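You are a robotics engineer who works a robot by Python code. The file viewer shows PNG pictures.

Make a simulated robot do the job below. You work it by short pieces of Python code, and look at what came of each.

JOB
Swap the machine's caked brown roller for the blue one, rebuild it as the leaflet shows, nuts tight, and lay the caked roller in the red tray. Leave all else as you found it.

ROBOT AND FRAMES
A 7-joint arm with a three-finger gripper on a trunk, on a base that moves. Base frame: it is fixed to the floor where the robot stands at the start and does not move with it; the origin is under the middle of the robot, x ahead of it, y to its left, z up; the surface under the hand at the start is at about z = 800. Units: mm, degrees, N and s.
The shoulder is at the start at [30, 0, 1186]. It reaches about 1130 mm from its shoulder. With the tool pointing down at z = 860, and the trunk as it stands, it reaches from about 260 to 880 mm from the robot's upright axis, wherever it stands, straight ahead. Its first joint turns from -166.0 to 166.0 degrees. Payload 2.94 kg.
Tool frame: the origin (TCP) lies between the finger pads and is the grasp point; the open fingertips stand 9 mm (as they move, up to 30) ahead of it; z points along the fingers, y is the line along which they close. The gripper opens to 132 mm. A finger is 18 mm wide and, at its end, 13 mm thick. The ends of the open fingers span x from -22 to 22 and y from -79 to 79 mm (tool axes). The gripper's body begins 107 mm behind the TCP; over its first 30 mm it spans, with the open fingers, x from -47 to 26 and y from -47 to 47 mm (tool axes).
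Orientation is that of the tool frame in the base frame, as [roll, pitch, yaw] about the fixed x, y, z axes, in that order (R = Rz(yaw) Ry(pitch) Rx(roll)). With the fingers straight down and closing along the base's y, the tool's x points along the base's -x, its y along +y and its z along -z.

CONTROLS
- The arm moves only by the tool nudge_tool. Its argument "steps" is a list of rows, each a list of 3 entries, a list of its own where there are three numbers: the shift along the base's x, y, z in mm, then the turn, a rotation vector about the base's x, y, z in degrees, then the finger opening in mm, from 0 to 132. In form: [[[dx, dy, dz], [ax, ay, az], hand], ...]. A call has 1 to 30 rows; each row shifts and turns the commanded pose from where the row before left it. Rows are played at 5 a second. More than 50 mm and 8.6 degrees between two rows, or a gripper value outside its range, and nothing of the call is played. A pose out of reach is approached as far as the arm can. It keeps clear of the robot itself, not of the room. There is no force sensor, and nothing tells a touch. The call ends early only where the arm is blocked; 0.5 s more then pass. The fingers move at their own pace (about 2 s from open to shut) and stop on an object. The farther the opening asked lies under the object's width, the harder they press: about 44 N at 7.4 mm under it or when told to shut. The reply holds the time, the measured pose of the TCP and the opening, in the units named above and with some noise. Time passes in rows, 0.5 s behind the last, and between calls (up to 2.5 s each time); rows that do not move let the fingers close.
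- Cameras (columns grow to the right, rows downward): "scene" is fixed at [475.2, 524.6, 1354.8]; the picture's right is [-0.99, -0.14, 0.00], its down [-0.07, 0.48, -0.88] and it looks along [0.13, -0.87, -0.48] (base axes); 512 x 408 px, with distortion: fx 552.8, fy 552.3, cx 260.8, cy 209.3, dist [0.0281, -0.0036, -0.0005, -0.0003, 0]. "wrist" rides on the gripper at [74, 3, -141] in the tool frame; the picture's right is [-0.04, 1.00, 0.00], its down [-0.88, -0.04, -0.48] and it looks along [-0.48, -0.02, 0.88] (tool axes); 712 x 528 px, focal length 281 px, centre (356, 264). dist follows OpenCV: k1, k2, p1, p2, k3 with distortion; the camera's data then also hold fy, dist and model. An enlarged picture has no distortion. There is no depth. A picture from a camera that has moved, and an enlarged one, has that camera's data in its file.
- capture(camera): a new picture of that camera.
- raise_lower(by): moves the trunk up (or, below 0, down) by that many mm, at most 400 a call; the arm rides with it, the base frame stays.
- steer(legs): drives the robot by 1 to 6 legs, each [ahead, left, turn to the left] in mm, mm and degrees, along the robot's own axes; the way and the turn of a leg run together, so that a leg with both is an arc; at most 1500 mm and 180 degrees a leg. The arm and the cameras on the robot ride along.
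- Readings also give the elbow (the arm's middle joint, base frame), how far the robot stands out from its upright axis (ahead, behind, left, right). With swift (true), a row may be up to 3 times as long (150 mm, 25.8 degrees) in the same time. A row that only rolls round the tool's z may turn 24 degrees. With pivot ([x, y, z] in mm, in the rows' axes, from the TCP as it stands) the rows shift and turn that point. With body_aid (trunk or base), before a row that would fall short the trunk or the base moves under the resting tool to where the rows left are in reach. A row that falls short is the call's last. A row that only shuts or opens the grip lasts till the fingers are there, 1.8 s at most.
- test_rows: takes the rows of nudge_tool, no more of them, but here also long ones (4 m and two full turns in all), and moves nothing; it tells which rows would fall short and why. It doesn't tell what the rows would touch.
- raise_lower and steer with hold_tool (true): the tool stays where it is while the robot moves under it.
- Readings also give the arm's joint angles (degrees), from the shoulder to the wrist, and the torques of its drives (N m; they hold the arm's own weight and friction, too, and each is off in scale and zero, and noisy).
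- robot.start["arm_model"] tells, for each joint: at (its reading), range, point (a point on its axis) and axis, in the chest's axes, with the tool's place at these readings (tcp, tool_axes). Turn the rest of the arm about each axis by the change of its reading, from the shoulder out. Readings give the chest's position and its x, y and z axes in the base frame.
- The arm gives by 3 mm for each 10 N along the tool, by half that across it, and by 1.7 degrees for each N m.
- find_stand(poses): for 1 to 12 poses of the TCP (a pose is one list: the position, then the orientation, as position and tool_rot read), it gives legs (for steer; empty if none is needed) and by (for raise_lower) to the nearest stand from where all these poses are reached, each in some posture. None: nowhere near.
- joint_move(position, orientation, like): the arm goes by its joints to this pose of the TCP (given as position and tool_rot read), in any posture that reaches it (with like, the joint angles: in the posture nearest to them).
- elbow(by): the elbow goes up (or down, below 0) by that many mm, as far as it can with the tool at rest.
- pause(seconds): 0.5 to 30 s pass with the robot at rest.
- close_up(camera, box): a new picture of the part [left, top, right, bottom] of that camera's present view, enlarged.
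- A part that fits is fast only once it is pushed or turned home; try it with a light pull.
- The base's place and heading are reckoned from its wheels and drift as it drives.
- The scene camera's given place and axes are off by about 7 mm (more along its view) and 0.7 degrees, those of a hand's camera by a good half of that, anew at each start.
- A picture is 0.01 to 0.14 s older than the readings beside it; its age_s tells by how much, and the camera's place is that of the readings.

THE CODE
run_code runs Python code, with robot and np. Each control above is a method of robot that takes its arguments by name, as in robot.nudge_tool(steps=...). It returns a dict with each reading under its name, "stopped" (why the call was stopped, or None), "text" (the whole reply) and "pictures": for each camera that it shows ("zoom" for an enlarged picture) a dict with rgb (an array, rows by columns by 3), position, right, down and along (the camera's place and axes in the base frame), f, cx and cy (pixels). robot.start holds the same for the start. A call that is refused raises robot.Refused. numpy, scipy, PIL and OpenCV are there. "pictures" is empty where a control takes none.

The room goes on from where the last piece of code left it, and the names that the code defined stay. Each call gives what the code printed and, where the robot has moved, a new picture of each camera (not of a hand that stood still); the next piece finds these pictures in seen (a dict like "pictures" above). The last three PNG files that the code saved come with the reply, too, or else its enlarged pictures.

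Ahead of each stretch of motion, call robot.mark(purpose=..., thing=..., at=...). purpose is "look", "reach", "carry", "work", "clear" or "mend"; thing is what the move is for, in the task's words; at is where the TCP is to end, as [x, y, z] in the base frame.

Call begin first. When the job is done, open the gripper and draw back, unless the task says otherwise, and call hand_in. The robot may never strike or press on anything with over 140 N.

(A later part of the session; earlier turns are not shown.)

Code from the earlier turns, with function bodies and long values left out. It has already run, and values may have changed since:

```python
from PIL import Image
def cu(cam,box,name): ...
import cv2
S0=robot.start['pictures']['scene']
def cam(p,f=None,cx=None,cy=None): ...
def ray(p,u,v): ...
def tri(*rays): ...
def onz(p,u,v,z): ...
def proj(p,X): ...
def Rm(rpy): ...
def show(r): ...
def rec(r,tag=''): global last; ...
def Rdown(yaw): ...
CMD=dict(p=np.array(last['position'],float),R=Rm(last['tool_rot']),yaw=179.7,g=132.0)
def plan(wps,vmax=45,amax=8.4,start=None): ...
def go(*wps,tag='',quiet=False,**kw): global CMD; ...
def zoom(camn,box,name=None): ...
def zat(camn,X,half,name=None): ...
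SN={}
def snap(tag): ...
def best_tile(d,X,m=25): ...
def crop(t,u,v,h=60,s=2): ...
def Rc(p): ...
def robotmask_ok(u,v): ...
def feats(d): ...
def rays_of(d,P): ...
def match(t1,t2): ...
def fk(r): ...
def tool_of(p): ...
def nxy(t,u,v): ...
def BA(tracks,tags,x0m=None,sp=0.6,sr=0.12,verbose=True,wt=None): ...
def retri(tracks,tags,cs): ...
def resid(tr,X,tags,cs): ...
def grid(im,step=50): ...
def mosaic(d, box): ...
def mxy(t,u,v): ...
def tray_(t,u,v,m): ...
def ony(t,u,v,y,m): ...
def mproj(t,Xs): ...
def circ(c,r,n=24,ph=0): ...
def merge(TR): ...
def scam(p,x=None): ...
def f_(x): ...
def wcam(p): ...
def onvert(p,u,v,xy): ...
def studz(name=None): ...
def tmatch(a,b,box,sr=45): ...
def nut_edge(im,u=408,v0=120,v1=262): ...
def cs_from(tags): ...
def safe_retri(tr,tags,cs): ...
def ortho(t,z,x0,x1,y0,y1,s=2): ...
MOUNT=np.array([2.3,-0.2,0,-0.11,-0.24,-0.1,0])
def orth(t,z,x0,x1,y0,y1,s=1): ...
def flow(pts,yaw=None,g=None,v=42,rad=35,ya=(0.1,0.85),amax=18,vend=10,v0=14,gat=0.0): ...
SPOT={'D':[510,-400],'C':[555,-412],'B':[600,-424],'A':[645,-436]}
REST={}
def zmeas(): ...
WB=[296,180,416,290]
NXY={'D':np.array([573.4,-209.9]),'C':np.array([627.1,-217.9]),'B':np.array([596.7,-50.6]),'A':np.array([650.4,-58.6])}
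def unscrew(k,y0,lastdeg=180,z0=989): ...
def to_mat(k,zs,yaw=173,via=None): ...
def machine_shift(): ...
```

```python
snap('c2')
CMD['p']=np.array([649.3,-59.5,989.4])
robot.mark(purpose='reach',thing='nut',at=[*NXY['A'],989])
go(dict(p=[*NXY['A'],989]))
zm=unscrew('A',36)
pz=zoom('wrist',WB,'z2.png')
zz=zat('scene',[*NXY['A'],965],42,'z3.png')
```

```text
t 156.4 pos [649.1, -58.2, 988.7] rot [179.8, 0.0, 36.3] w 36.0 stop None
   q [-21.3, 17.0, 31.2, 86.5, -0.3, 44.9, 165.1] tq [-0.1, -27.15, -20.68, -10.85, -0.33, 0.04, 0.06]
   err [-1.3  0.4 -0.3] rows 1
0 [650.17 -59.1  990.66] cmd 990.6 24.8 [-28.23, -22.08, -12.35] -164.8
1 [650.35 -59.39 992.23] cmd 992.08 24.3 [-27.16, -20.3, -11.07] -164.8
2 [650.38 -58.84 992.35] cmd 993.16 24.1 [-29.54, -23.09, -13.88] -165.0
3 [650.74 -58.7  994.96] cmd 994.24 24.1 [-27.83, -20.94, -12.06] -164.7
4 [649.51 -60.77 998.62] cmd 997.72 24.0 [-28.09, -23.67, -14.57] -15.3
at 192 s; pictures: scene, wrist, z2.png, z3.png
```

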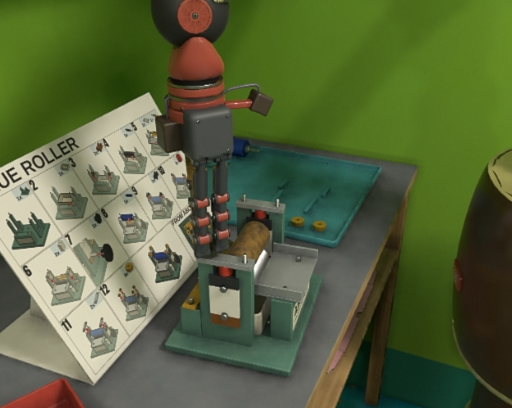

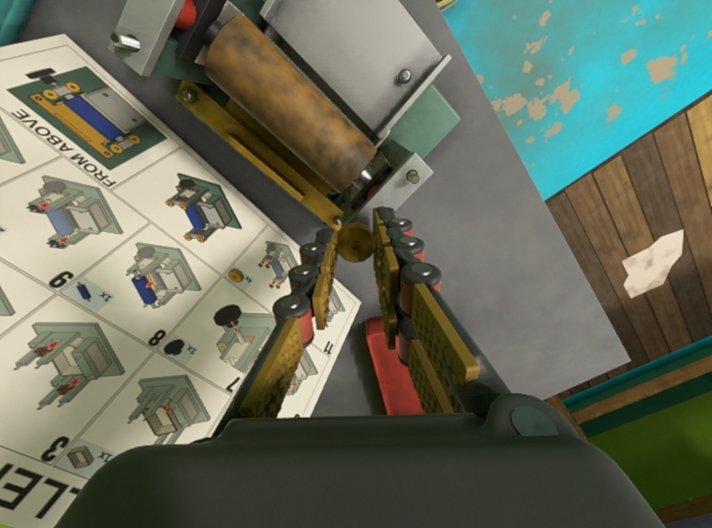

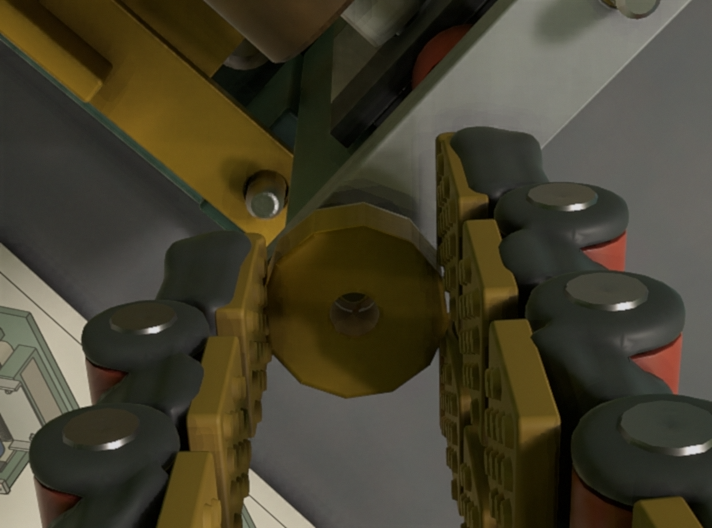

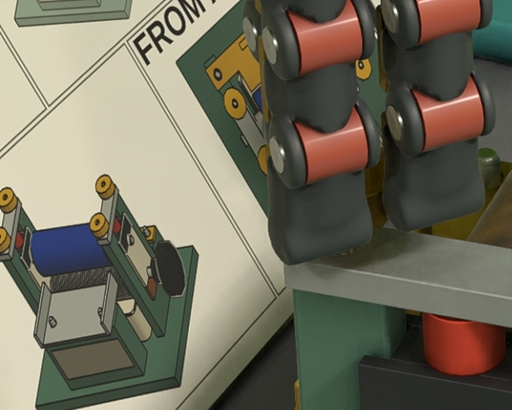

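```python
to_mat('A',837.8,via=[[635,-310,1020]])
ex=np.array([np.cos(np.radians(-8.5)),np.sin(np.radians(-8.5)),0]);ey=np.array([-ex[1],ex[0],0]);ez=np.array([0,0,1.])
MC={'R':np.r_[(NXY['C']+NXY['D'])/2,0],'L':np.r_[(NXY['A']+NXY['B'])/2,0]}
zl=zat('scene',MC['L']+[0,0,935],42,'z2.png')
zr=zat('scene',MC['R']+[0,0,935],42,'z3.png')
```

```text
t 195.5 pos [644.6, -438.7, 841.4] rot [179.9, 0.0, 173.1] w 24.0 stop None
   q [17.1, 26.4, 38.7, 84.5, 0.4, 30.1, -10.7] tq [0.22, -28.74, -18.84, -8.15, -0.12, -0.04, 0.01]
   err [-0.4 -2.7  3.6] rows 15
t 197.2 pos [645.1, -437.0, 838.8] rot [179.9, -0.1, 173.1] w 35.9 stop None
   q [16.9, 26.5, 38.7, 84.5, 0.4, 30.2, -10.5] tq [-0.03, -29.23, -18.71, -8.32, -0.35, 0.05, 0.09]
   err [ 0.1 -1.   1. ] rows 1
[ 645.49 -436.54  838.75]
at 197 s; pictures: scene, wrist, z1.png, z2.png, z3.png
```

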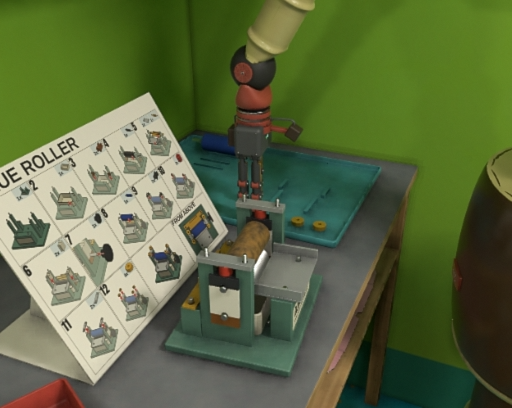

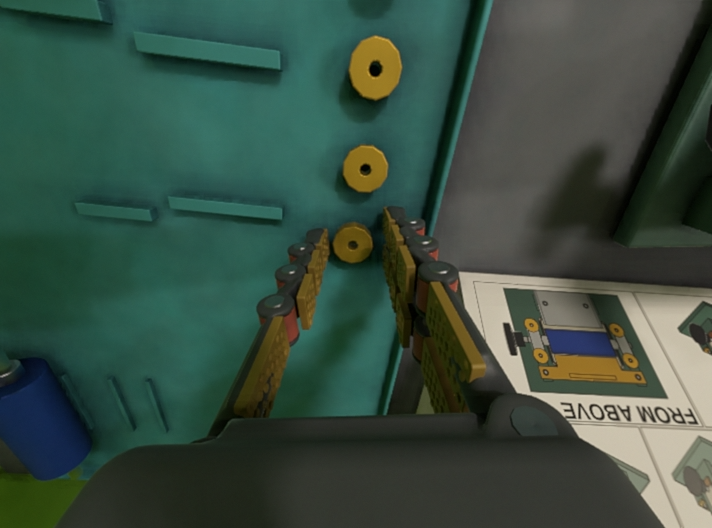

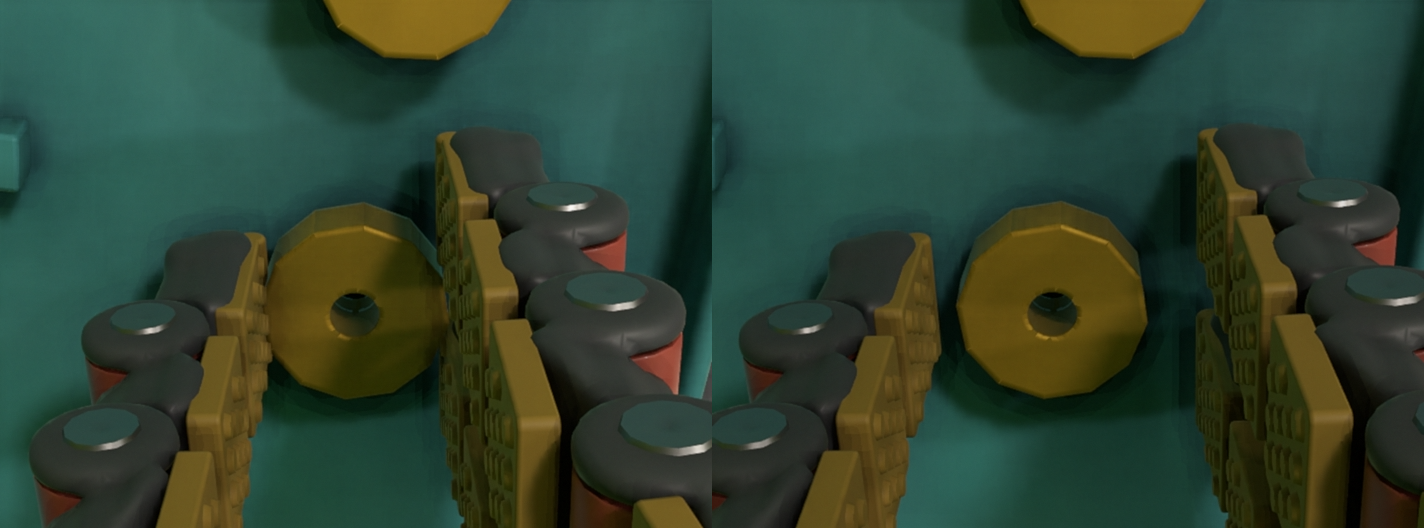

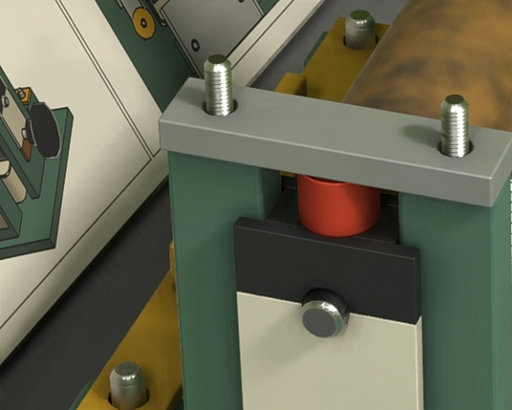

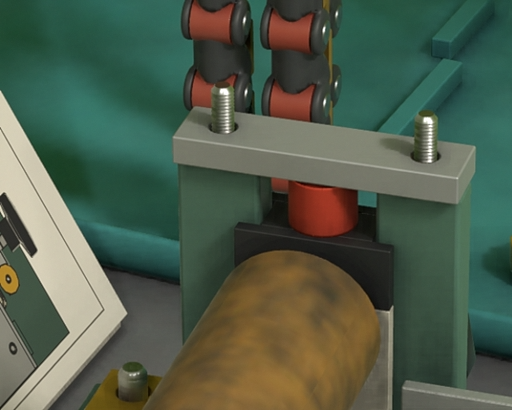

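```python
def onplane(p,u,v,P0,n):
    o,d=ray(p,u,v);return o+d*((np.array(P0)-o)@n)/(d@n)
def loc(X,side): d=np.array(X)-MC[side];return np.array([d@ex,d@ey,d[2]])
c=scam(zl)
for nm,uv,off in(('A base',(221,108),0),('B base',(457,150),0),('A tip',(217,61),0),('B tip',(454,100),0),('bar top l',(160,119),9),('bar top r',(492,178),9),('bar bot l',(162,147),9),('bar bot r',(490,206),9),('bar far l',(188,76),-9),('blk top l',(234,224),13),('blk top r',(417,256),13),('blk bot l',(237,291),13),('blk bot r',(420,323),13),('shaft end',(322,320),20),('red bot',(338,235),8.5),('red l',(299,205),0),('red r',(380,215),0)):
    print(nm,loc(onplane(c,*uv,MC['L']+ey*off,ey),'L'))
c=scam(zr)
for nm,uv,off in(('C base',(223,128),0),('D base',(427,158),0),('C tip',(222,85),0),('D tip',(427,114),0),('bar top l',(174,137),9),('bar top r',(458,178),9),('bar bot l',(174,163),9),('bar far l',(196,106),-9),('blk top l',(235,228),13),('blk top r',(392,251),13),('blk bot r',(390,311),13),('red bot',(322,236),8.5),('roller top',(290,250),22)):
    print(nm,loc(onplane(c,*uv,MC['R']+ey*off,ey),'R'))
snap('d0');tags2=['a2','a6','a9','c0','c1','c2']
Image.fromarray(grid(mosaic(SN['a6'],[110,110,430,240]))).save('z1.png')
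```

```text
A base [ 27.06   0.   951.89]
B base [-27.38  -0.   951.64]
A tip [ 27.37  -0.   964.06]
B tip [-26.9  -0.  964.4]
bar top l [ 37.65   9.   952.71]
bar top r [-38.19   9.   952.53]
bar bot l [ 37.63   9.   945.38]
bar bot r [-37.67   9.   945.2 ]
bar far l [ 38.51  -9.   952.45]
blk top l [ 19.86  13.   931.27]
blk top r [-22.35  13.   931.66]
blk bot l [ 20.04  13.   913.15]
blk bot r [-22.66  13.   913.83]
shaft end [ -2.62  20.   915.29]
red bot [ -2.58   8.5  929.93]
red l [  9.71  -0.   929.6 ]
red r [ -9.29  -0.   930.84]
C base [ 27.37   0.   952.02]
D base [-27.44  -0.   951.85]
C tip [ 27.44  -0.   964.54]
D tip [-27.25  -0.   964.5 ]
bar top l [ 37.65   9.   952.38]
bar top r [-38.01   9.   952.47]
bar bot l [ 37.83   9.   944.73]
bar far l [ 37.82  -9.   952.34]
blk top l [ 20.1  13.  930.5]
blk top r [-22.08  13.   930.75]
blk bot r [-21.72  13.   912.82]
red bot [ -2.03   8.5  929.34]
roller top [  2.36  22.   931.92]
at 197 s; pictures: z1.png
```

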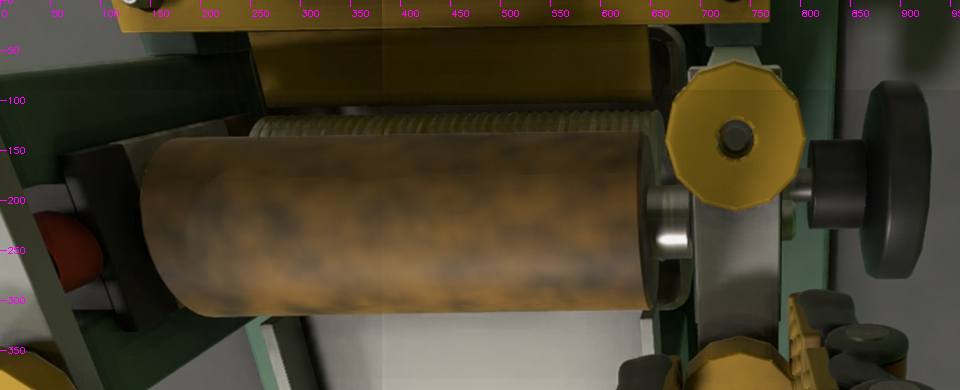

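```python
flow.__defaults__=(None,None,42,35,(0.06,0.9),8.4,5,14,0.0)
YM=171.5
robot.mark(purpose='reach',thing='bar',at=[*MC['R'][:2],977])
go(*flow([[*SPOT['A'],905],[620,-320,1015],[*MC['R'][:2],1018],[*MC['R'][:2],977]],yaw=YM,g=32,gat=0.3))
pz=zoom('wrist',[266,150,446,310],'z2.png');print(zmeas())
zz=zat('scene',MC['R']+[0,0,945],42,'z3.png')
```

```text
t 200.6 pos [600.5, -214.1, 979.5] rot [-179.9, 0.0, 171.6] w 31.9 stop None
   q [-6.6, 6.8, 36.2, 98.7, -0.1, 38.1, 14.9] tq [0.08, -22.28, -18.84, -10.48, -0.14, 0.12, -0.03]
   err [ 0.25 -0.2   2.5 ] rows 12
[ 600.57 -213.56  978.69]
at 201 s; pictures: scene, wrist, z2.png, z3.png
```

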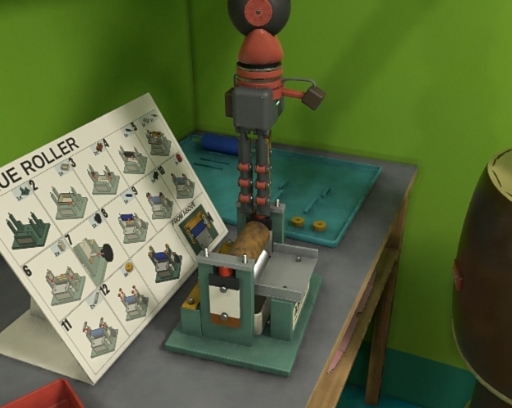

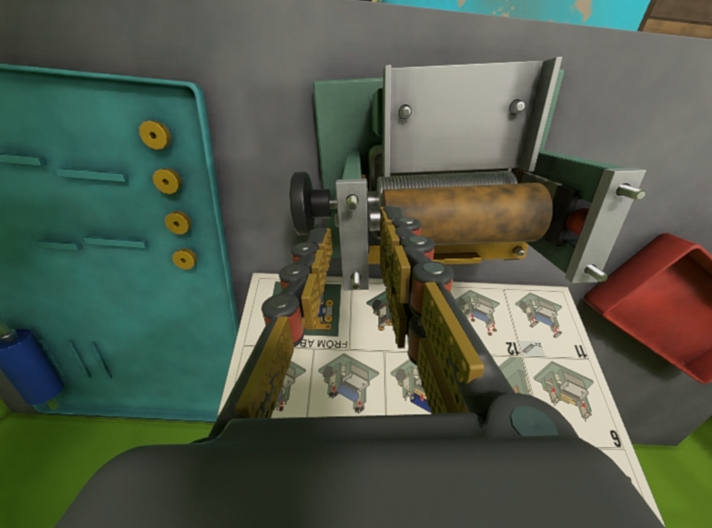

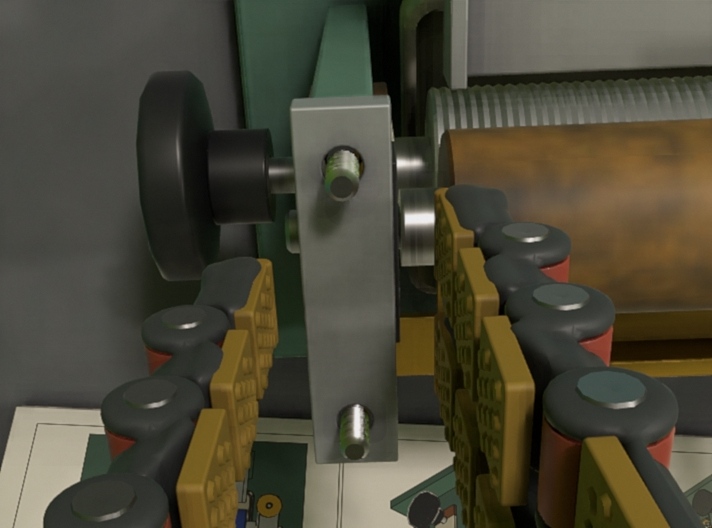

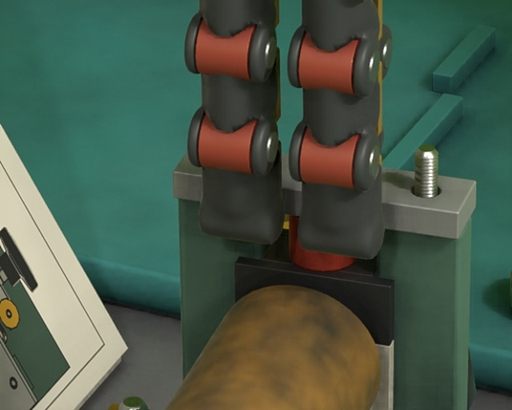

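```python
def tz(t,u,v,z):
    o,d=tray_(t,u,v,MOUNT);return o+d*(z-o[2])/d[2]
zt=978.5-952.3
P=[tz(pz,*uv,zt) for uv in((292,100),(316,462),(389,97),(398,461))];print(np.array(P))
print('angle',[np.degrees(np.arctan2((a-b)[1],(a-b)[0])) for a,b in((P[0],P[1]),(P[2],P[3]))],'centre',np.mean(P,0))
print('stud tips',tz(pz,343,187,978.5-964.4),tz(pz,355,451,978.5-964.4))
snap('e0')
```

```text
[[ 40.6   -9.22  26.2 ]
 [-36.38  -9.71  26.2 ]
 [ 40.41   7.95  26.2 ]
 [-36.87   8.06  26.2 ]]
angle [np.float64(0.3670577957138346), np.float64(-0.08151213073644616)] centre [ 1.94 -0.73 26.2 ]
stud tips [28.17 -0.65 14.1 ] [-25.96  -0.83  14.1 ]
at 201 s; pictures: 365_zoom.png, 366_zoom.png, 368_zoom.png
```

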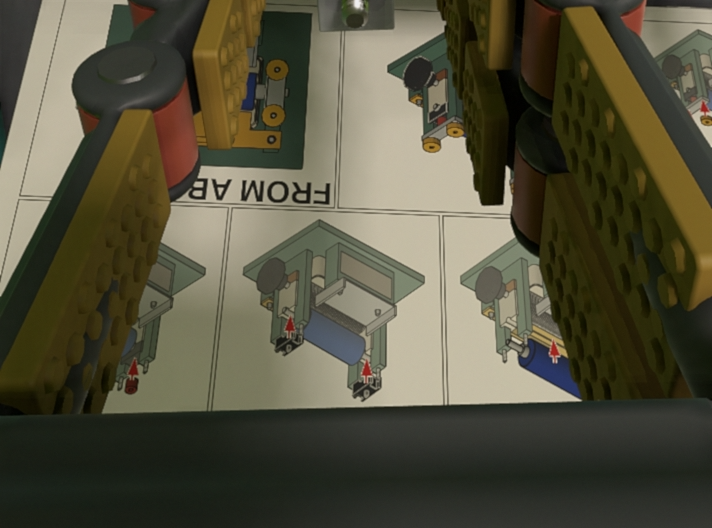

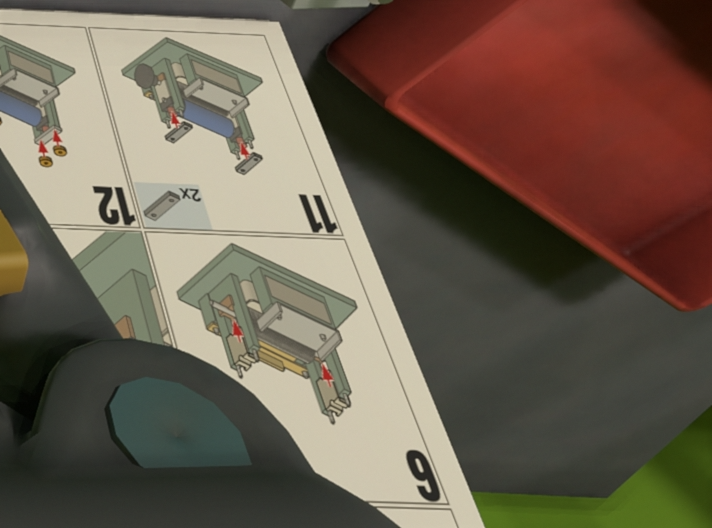

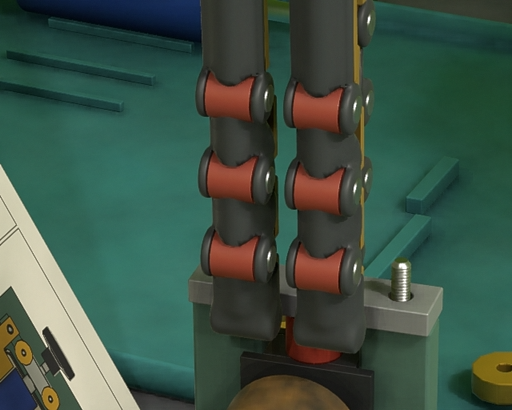

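```python
CMD['p']=CMD['p']+[0,0,1.3]
GB={'R':MC['R']-0.8*ex-0.3*ey+[0,0,977]}
go(dict(p=GB['R']),dict(g=8))
WB2=[266,150,446,310]
BARPIC={'R0':zoom('wrist',WB2,'z1.png')};print(zmeas())
robot.mark(purpose='carry',thing='bar',at=[690,-500,834.5])
go(dict(p=GB['R']+[0,0,16],n=3),dict(p=GB['R']+[0,0,36],n=1))
BARPIC['R1']=zoom('wrist',WB2,'z2.png');print(zmeas())
zz=zat('scene',MC['R']+[0,0,950],42,'z3.png')
```

```text
t 201.9 pos [600.0, -213.1, 977.0] rot [-179.8, 0.0, 171.6] w 18.1 stop None
   q [-6.6, 6.8, 36.3, 98.7, -0.2, 38.0, 15.0] tq [-0.24, -22.48, -18.8, -9.81, -0.3, 0.02, 0.09]
   err [0.59 0.98 0.  ] rows 2
[ 600.26 -213.43  977.13]
t 203.3 pos [598.6, -215.8, 1013.3] rot [-179.8, 0.0, 171.6] w 18.1 stop None
   q [-6.5, 4.3, 34.3, 99.2, -0.2, 42.0, 14.9] tq [-0.77, -20.86, -19.05, -10.76, -0.17, 0.15, 0.03]
   err [-0.81 -1.72  0.3 ] rows 4
[ 599.   -215.04 1013.34]
at 203 s; pictures: scene, wrist, z1.png, z2.png, z3.png
```

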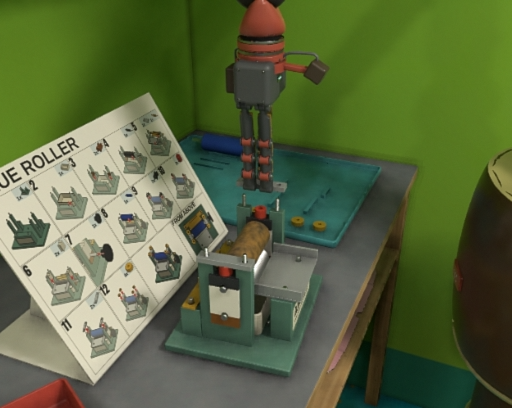

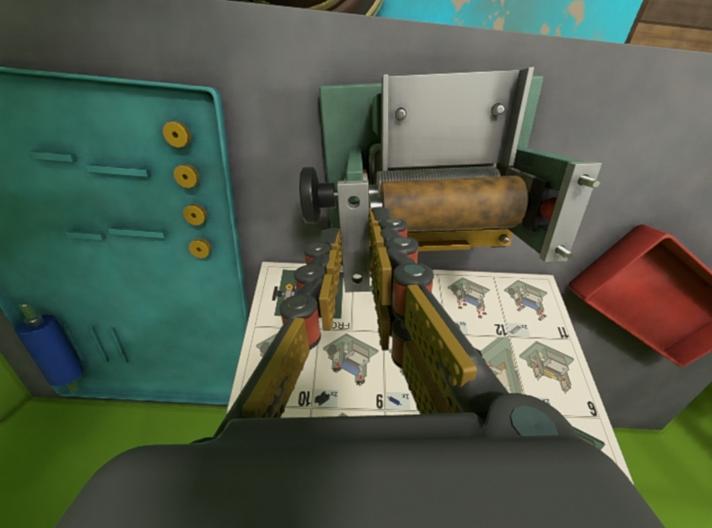

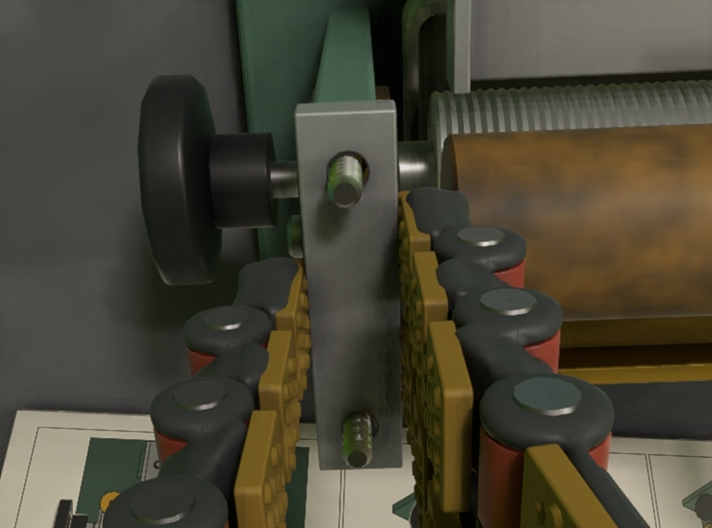

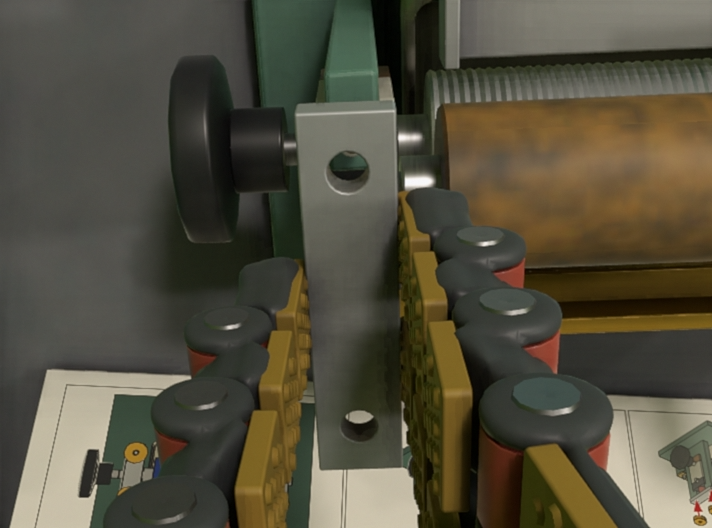

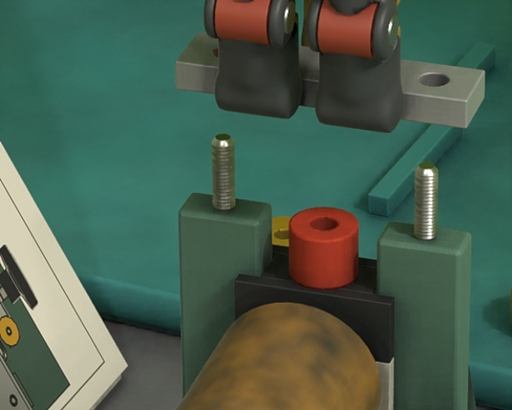

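```python
snap('e1')
SPOT.update(bR=[690,-500],bL=[678,-556])
go(*flow([[620,-330,1005],[*SPOT['bR'],900],[*SPOT['bR'],834.5]],rad=45))
a=zoom('wrist',WB2)
robot.mark(purpose='clear',thing='bar',at=[*SPOT['bR'],890])
go(dict(g=32))
p_=zoom('wrist',WB2);REST['bR']=dict(cmd=CMD['p'].copy(),yaw=CMD['yaw'],pic=p_,meas=zmeas());print(REST['bR']['meas'])
Image.fromarray(np.hstack([a['rgb'],p_['rgb']])).save('z1.png');snap('e2')
GB['L']=MC['L']-0.8*ex-0.3*ey+[0,0,977]
robot.mark(purpose='reach',thing='bar',at=list(GB['L']))
go(*flow([[*SPOT['bR'],905],[630,-320,1015],[*GB['L'][:2],1020],GB['L']]))
pz=zoom('wrist',WB2,'z2.png');print(zmeas())
zz=zat('scene',MC['L']+[0,0,945],42,'z3.png')
```

```text
t 206.9 pos [690.3, -499.3, 833.0] rot [-179.9, 0.0, 171.6] w 18.1 stop None
   q [21.1, 34.5, 34.4, 75.1, -0.1, 35.6, -12.8] tq [0.04, -33.27, -20.71, -9.32, -0.24, 0.06, -0.05]
   err [ 0.3  0.7 -1.5] rows 12
t 207.8 pos [690.0, -499.8, 833.3] rot [-179.9, -0.1, 171.6] w 31.9 stop None
   q [21.1, 34.6, 34.4, 75.1, 0.0, 35.8, -12.9] tq [-0.69, -32.68, -20.89, -9.23, -0.19, 0.22, 0.06]
   err [ 0.   0.2 -1.2] rows 1
[ 690.22 -499.39  833.98]
t 212.5 pos [623.2, -54.4, 977.6] rot [-179.9, -0.1, 171.6] w 31.9 stop None
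   q [-22.6, 14.5, 33.4, 89.6, -0.1, 42.3, 30.9] tq [-0.74, -26.74, -19.75, -10.33, -0.34, -0.09, 0.09]
   err [0.49 0.38 0.6 ] rows 17
[623.   -54.28 976.96]
at 213 s; pictures: scene, wrist, z1.png, z2.png, z3.png
```

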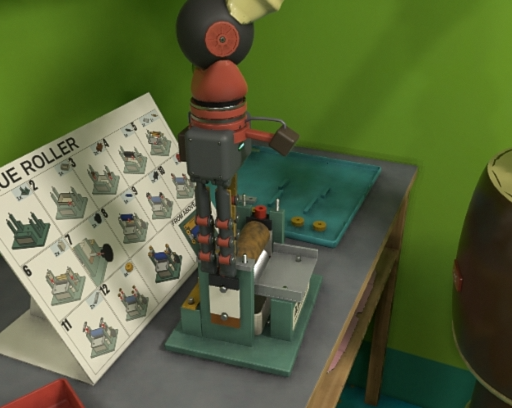

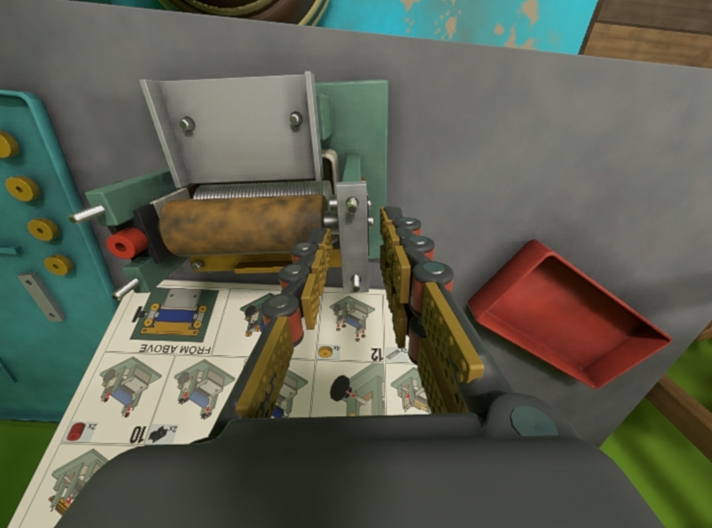

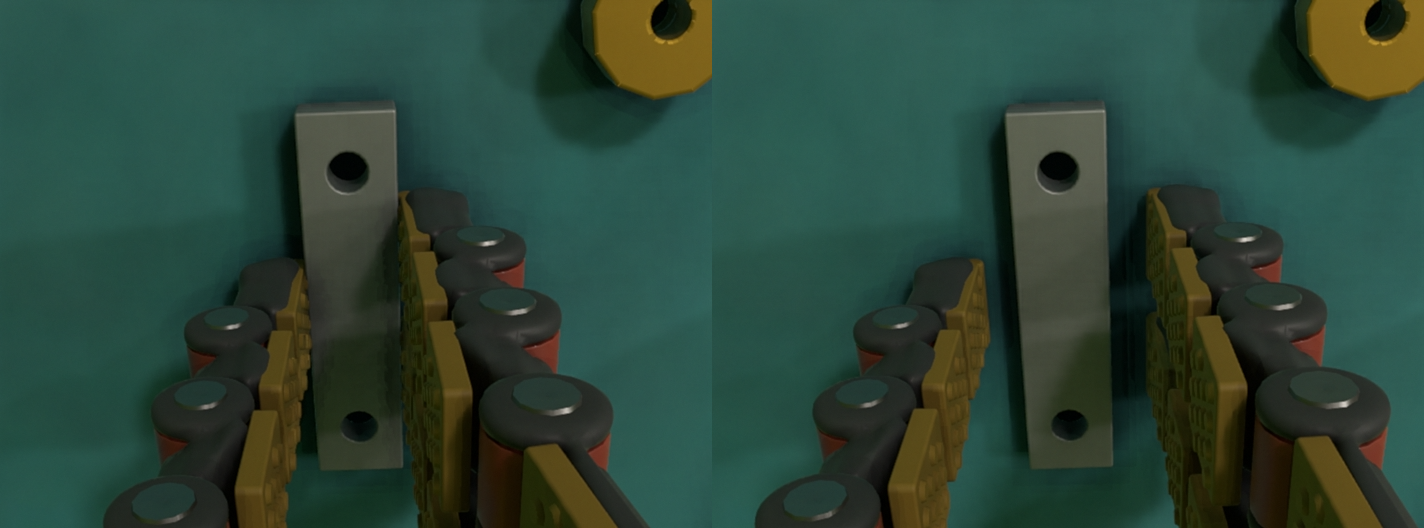

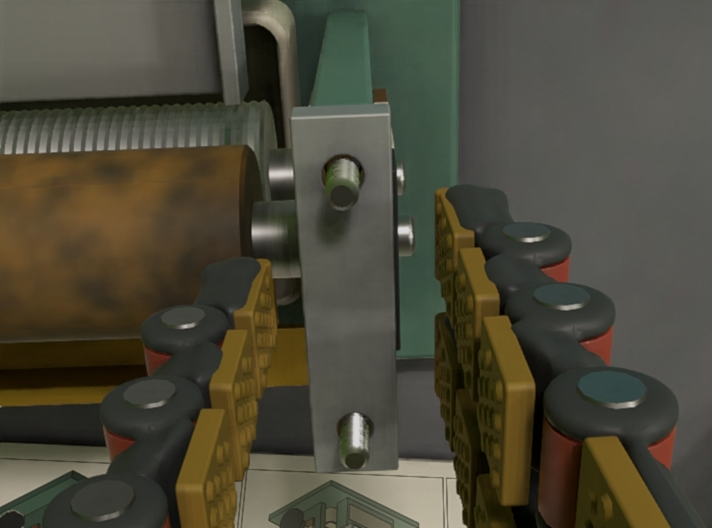

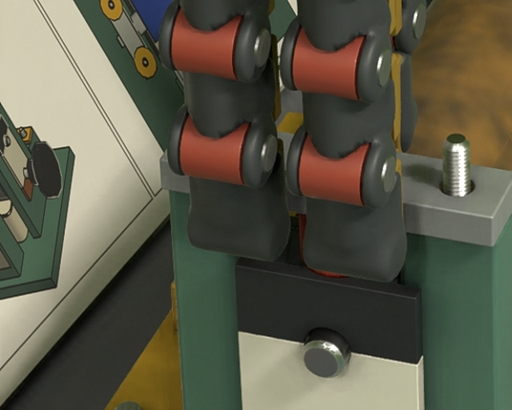

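```python
print('stud tips',tz(pz,343,195,977-964.4),tz(pz,355,458,977-964.4))
snap('e3')
GB['L']=GB['L']-0.4*ey
go(dict(p=GB['L']),dict(g=8))
BARPIC['L0']=zoom('wrist',WB2);print(zmeas())
robot.mark(purpose='carry',thing='bar',at=[*SPOT['bL'],834.3])
go(dict(p=GB['L']+[0,0,16],n=3),dict(p=GB['L']+[0,0,40],n=1))
BARPIC['L1']=zoom('wrist',WB2);snap('e4')
assert 16<last['gripper_width']<19.5
go(*flow([[620,-330,1015],[*SPOT['bL'],900],[*SPOT['bL'],834.3]],rad=45))
a=zoom('wrist',WB2)
robot.mark(purpose='clear',thing='bar',at=[*SPOT['bL'],890])
go(dict(g=32))
p_=zoom('wrist',WB2);REST['bL']=dict(cmd=CMD['p'].copy(),yaw=CMD['yaw'],pic=p_,meas=zmeas());print(REST['bL']['meas'])
Image.fromarray(np.vstack([np.hstack([BARPIC['L0']['rgb'],BARPIC['L1']['rgb']]),np.hstack([a['rgb'],p_['rgb']])])).save('z1.png');snap('e5')
zl=zat('scene',MC['L']+[0,0,940],42,'z2.png')
Image.fromarray(grid(mosaic(SN['e3'],[50,160,220,320]))).save('z3.png')
```

```text
stud tips [27.23 -0.68 12.6 ] [-26.63  -0.86  12.6 ]
t 213.8 pos [624.5, -54.6, 977.0] rot [-179.8, -0.1, 171.6] w 17.8 stop None
   q [-22.6, 14.7, 33.4, 89.5, -0.1, 42.3, 30.9] tq [-0.18, -26.3, -20.61, -10.76, -0.21, 0.0, 0.04]
   err [1.84 0.57 0.  ] rows 2
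[624.11 -54.79 976.58]
t 215.6 pos [623.0, -54.9, 1017.6] rot [-179.8, -0.1, 171.6] w 17.8 stop None
   q [-22.6, 12.1, 31.5, 89.9, -0.1, 46.5, 30.9] tq [-0.47, -26.13, -19.9, -11.25, -0.17, -0.04, 0.06]
   err [0.34 0.27 0.6 ] rows 4
t 220.0 pos [678.3, -555.9, 835.4] rot [-180.0, -0.2, 171.6] w 17.8 stop None
   q [26.1, 36.0, 33.5, 73.2, -0.2, 37.1, -17.7] tq [-0.46, -32.98, -21.3, -9.71, -0.19, 0.15, 0.03]
   err [0.3 0.1 1.1] rows 17
t 220.8 pos [678.1, -556.3, 835.6] rot [-180.0, -0.2, 171.6] w 31.7 stop None
   q [26.2, 36.1, 33.4, 73.1, -0.2, 37.2, -17.8] tq [-0.48, -32.32, -21.24, -9.59, -0.2, 0.18, 0.06]
   err [ 0.1 -0.3  1.3] rows 1
[ 678.04 -556.27  834.77]
at 221 s; pictures: scene, wrist, z1.png, z2.png, z3.png
```

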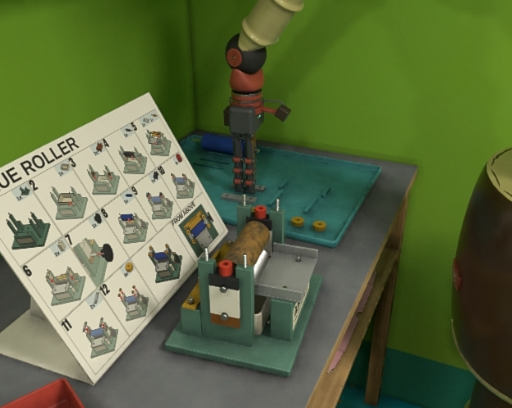

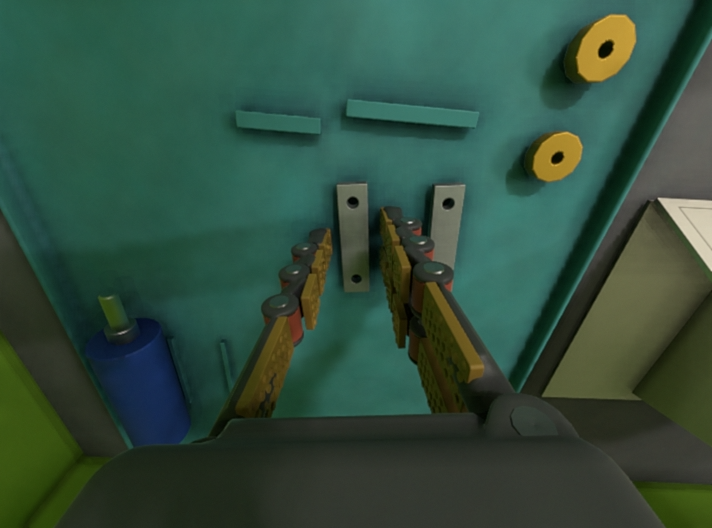

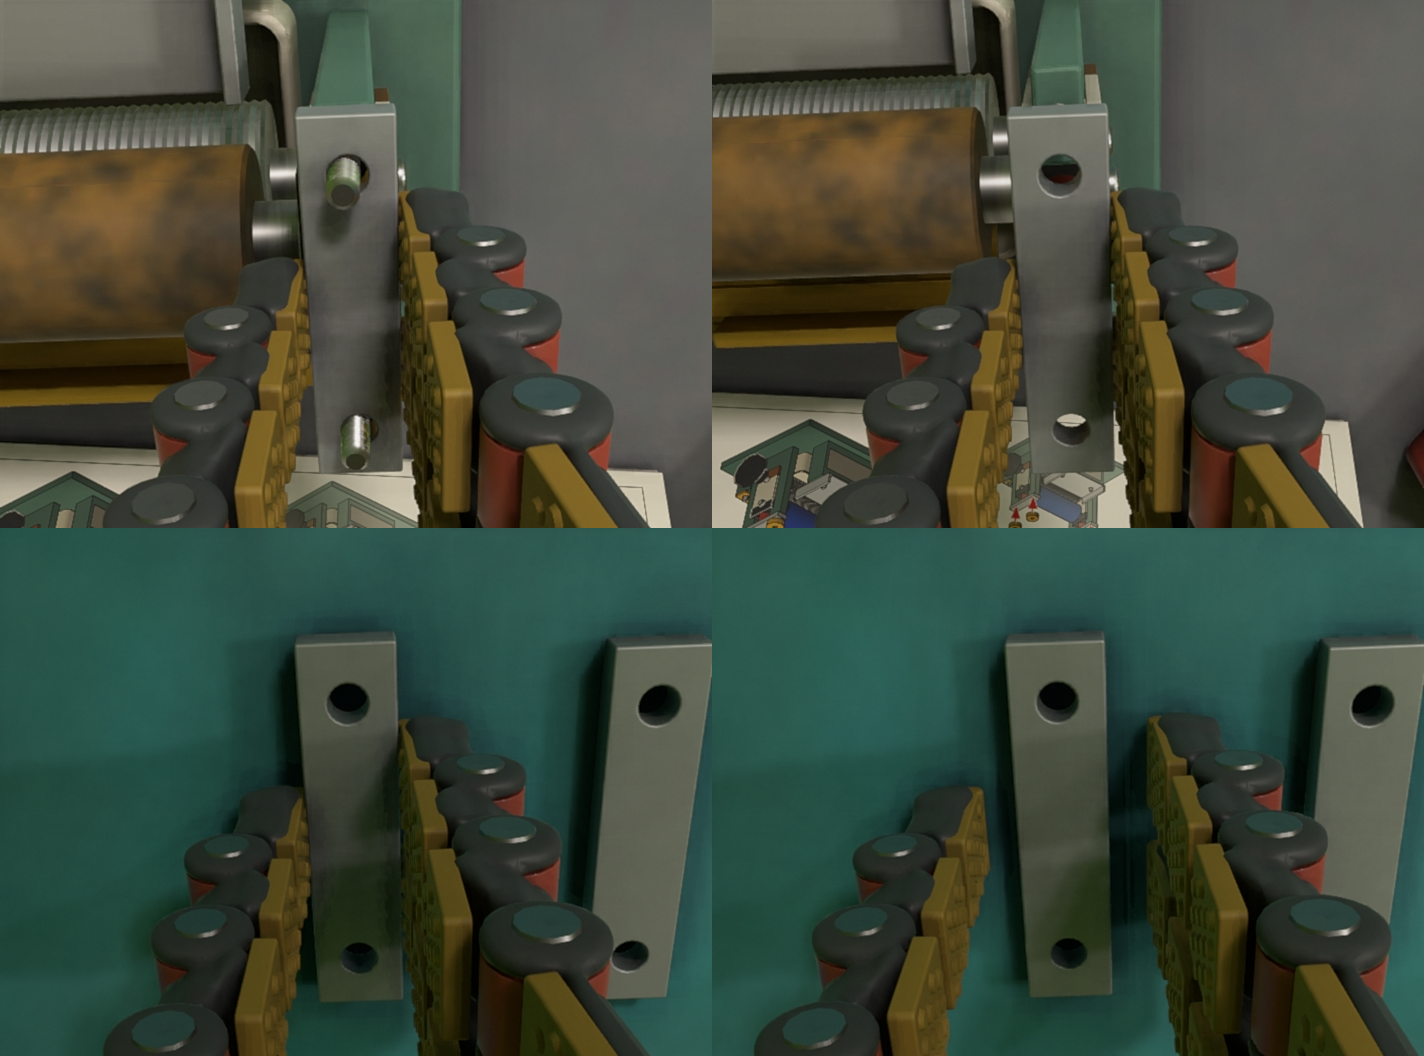

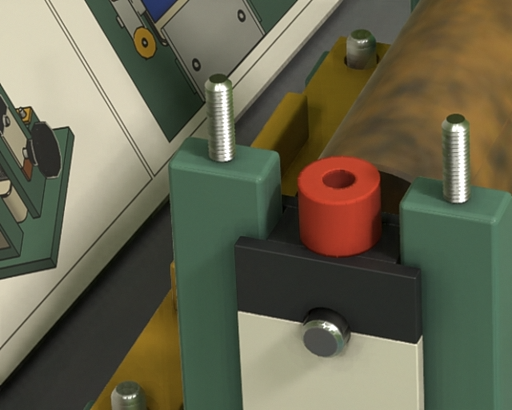

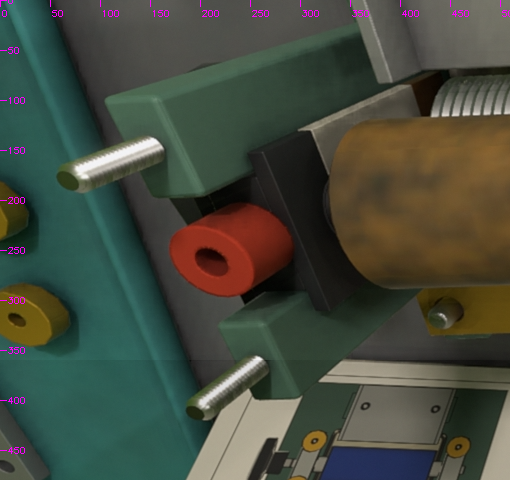

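```python
c=scam(zl)
for nm,uv,off in(('buf top',(339,179),0),('post l near-left',(171,166),6),('post l near-right',(266,182),6),('post l far-left',(188,136),-6),('post l far-right',(280,151),-6),('post r near-left',(400,203),6),('post r near-right',(497,222),6),('stud base',(222,158),0),('blk top l',(235,245),10),('blk top r',(417,276),10),('blk bot l',(238,312),10),('blk bot r',(420,343),10),('shaft end',(322,339),15),('buf bot',(338,256),9)):
    print(nm,loc(onplane(c,*uv,MC['L']+ey*off,ey),'L'))
def mos(t,box,k=2):
    im=mosaic(SN[t],box);return grid(cv2.resize(im,None,fx=k,fy=k,interpolation=cv2.INTER_CUBIC))
Image.fromarray(mos('e4',[290,140,410,240])).save('z1.png')
Image.fromarray(mos('e1',[290,140,410,240])).save('z2.png')
Image.fromarray(mos('e4',[90,160,220,290])).save('z3.png')
```

```text
buf top [  0.06  -0.   943.65]
post l near-left [ 37.07   6.   943.63]
post l near-right [ 14.76   6.   943.87]
post l far-left [ 37.99  -6.   943.66]
post l far-right [ 16.1   -6.   943.95]
post r near-left [-16.14   6.   944.6 ]
post r near-right [-38.07   6.   944.13]
stud base [ 27.46  -0.   943.75]
blk top l [ 21.16  10.   928.51]
blk top r [-21.06  10.   929.13]
blk bot l [ 21.35  10.   910.28]
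blk bot r [-21.37  10.   911.19]
shaft end [ -0.41  15.   911.28]
buf bot [ -2.55   9.   929.85]
at 221 s; pictures: z1.png, z2.png, z3.png
```

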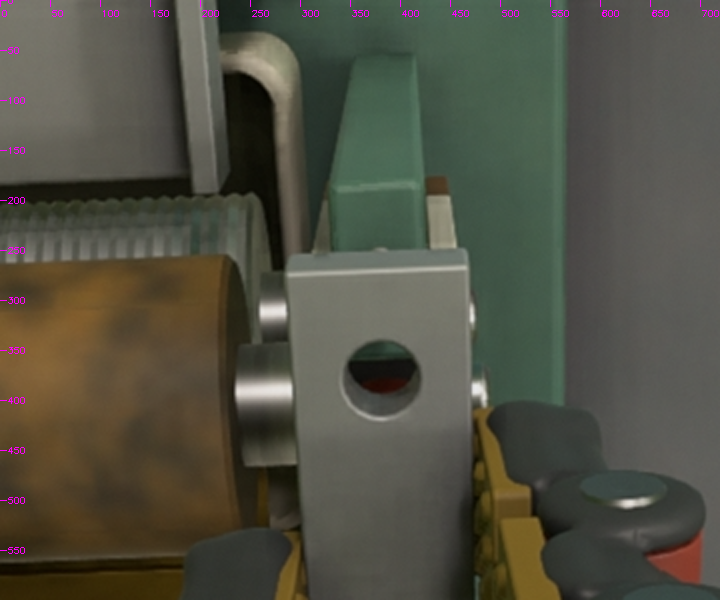

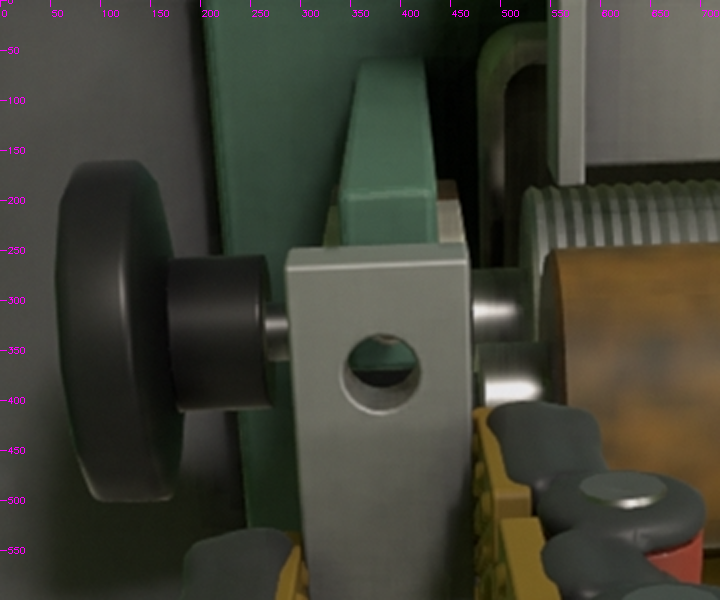

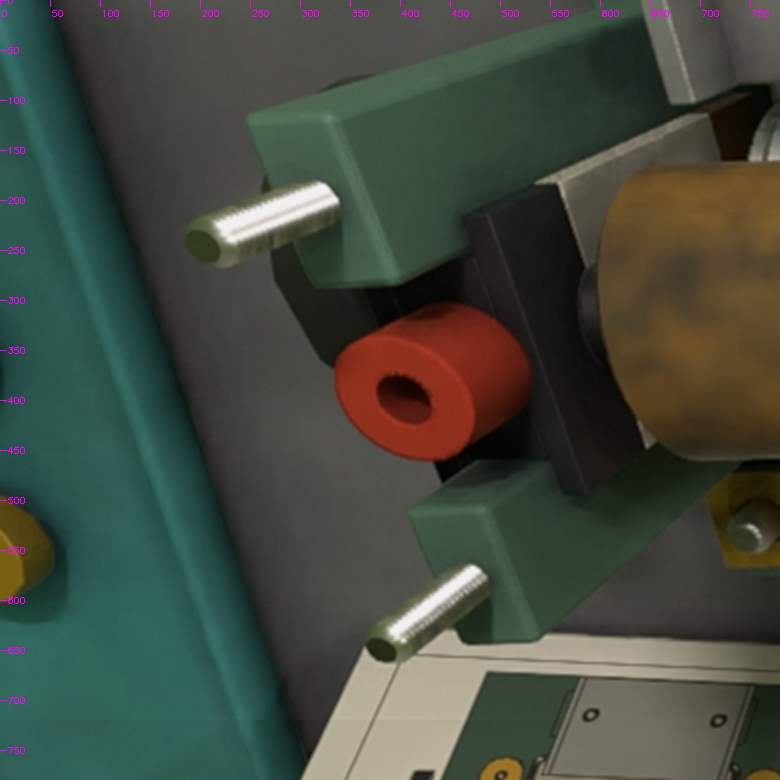

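```python
GU={s:MC[s]-0.8*ex-0.5*ey+[0,0,968] for s in 'RL'}
robot.mark(purpose='reach',thing='red buffer',at=list(GU['R']))
go(*flow([[*SPOT['bL'],905],[620,-330,1010],[*GU['R'][:2],1015],GU['R']],g=30,gat=0.3))
pz=zoom('wrist',WB,'z2.png');print(zmeas());snap('f0')
zz=zat('scene',MC['R']+[0,0,935],42,'z3.png')
```

```text
t 224.9 pos [599.0, -214.3, 967.9] rot [180.0, -0.2, 171.6] w 29.9 stop None
   q [-6.5, 7.5, 36.9, 98.5, 0.3, 37.1, 14.5] tq [-0.56, -22.82, -19.05, -10.41, -0.3, 0.14, 0.06]
   err [-0.38 -0.02 -0.1 ] rows 14
[ 598.27 -214.28  967.56]
at 225 s; pictures: scene, wrist, z2.png, z3.png
```

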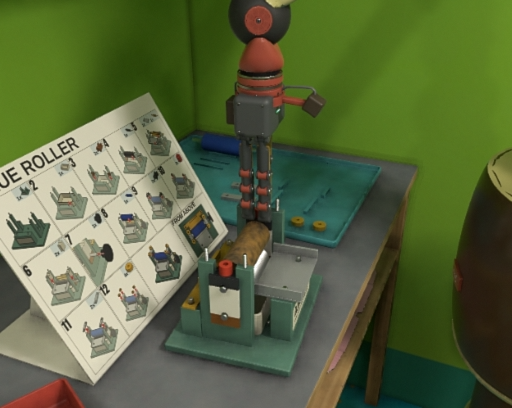

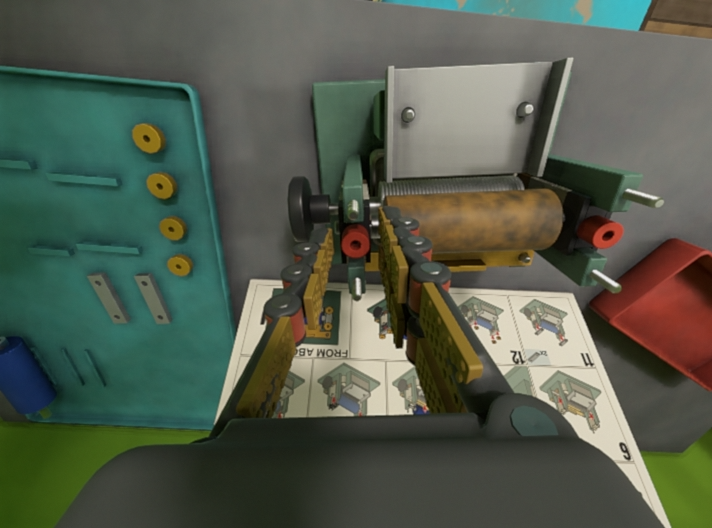

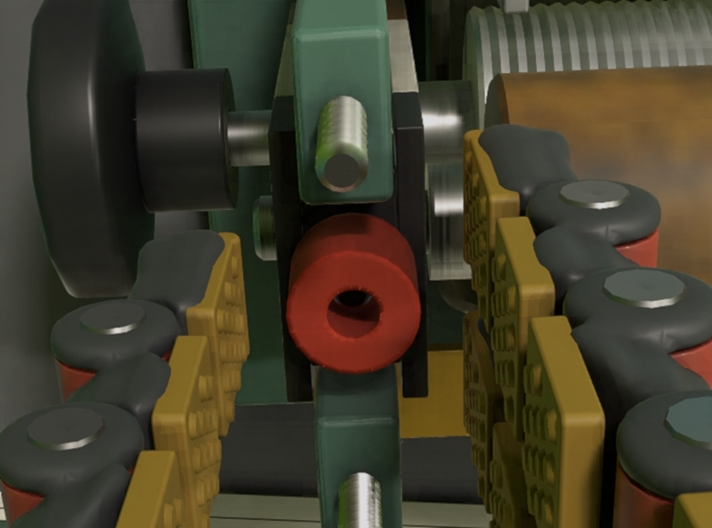

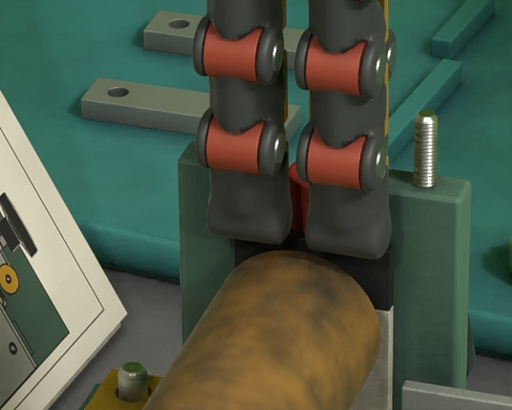

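```python
Z=967.7
print('buf',tz(pz,355,312,Z-944))
for uv in((271,127),(297,127),(397,127),(423,127),(287,401),(428,395)): print(uv,tz(pz,*uv,Z-929))
print('post',tz(pz,295,33,Z-944),tz(pz,388,30,Z-944),tz(pz,300,203,Z-944),tz(pz,392,201,Z-944),tz(pz,317,420,Z-944))
print('roller edge',tz(pz,497,74,Z-921),tz(pz,497,74,Z-911))
GU['R']=GU['R']-0.3*ex
go(dict(p=GU['R']),dict(g=11))
a=zoom('wrist',WB,'z1.png');print(zmeas())
SPOT.update(uR=[566,-526],uL=[578,-476])
robot.mark(purpose='carry',thing='red buffer',at=[*SPOT['uR'],841])
go(dict(p=GU['R']+[0,0,14],n=2),dict(p=GU['R']+[0,0,44],n=2))
b=zoom('wrist',WB,'z2.png');print(zmeas());snap('f1')
zz=zat('scene',MC['R']+[0,0,955],42,'z3.png');UPIC={'R0':a,'R1':b}
```

```text
buf [-0.22  0.31 23.7 ]
(271, 127) [ 21.13 -10.29  38.7 ]
(297, 127) [20.98 -6.73 38.7 ]
(397, 127) [20.41  6.94 38.7 ]
(423, 127) [20.26 10.49 38.7 ]
(287, 401) [-21.56 -10.89  38.7 ]
(428, 395) [-21.43  10.54  38.7 ]
post [37.23 -5.42 23.7 ] [37.12  5.85 23.7 ] [15.51 -6.14 23.7 ] [15.29  5.72 23.7 ] [-16.65  -5.71  23.7 ]
roller edge [24.97 21.31 46.7 ] [22.26 22.28 56.7 ]
t 226.2 pos [598.8, -214.7, 968.4] rot [-179.9, -0.2, 171.5] w 16.2 stop None
   q [-6.5, 7.5, 36.9, 98.5, 0.1, 37.2, 14.6] tq [-0.16, -21.44, -17.62, -9.04, -0.44, 0.21, 0.09]
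   err [-0.29 -0.47  0.4 ] rows 2
[ 599.03 -214.53  968.23]
t 227.4 pos [599.3, -215.6, 1011.1] rot [-179.9, -0.3, 171.5] w 16.2 stop None
   q [-6.4, 4.5, 34.4, 99.0, 0.1, 42.3, 14.6] tq [-0.48, -21.08, -19.21, -10.86, -0.33, 0.21, 0.08]
   err [ 0.21 -1.37 -0.9 ] rows 4
[ 599.2  -215.34 1011.39]
at 227 s; pictures: scene, wrist, z1.png, z2.png, z3.png
```

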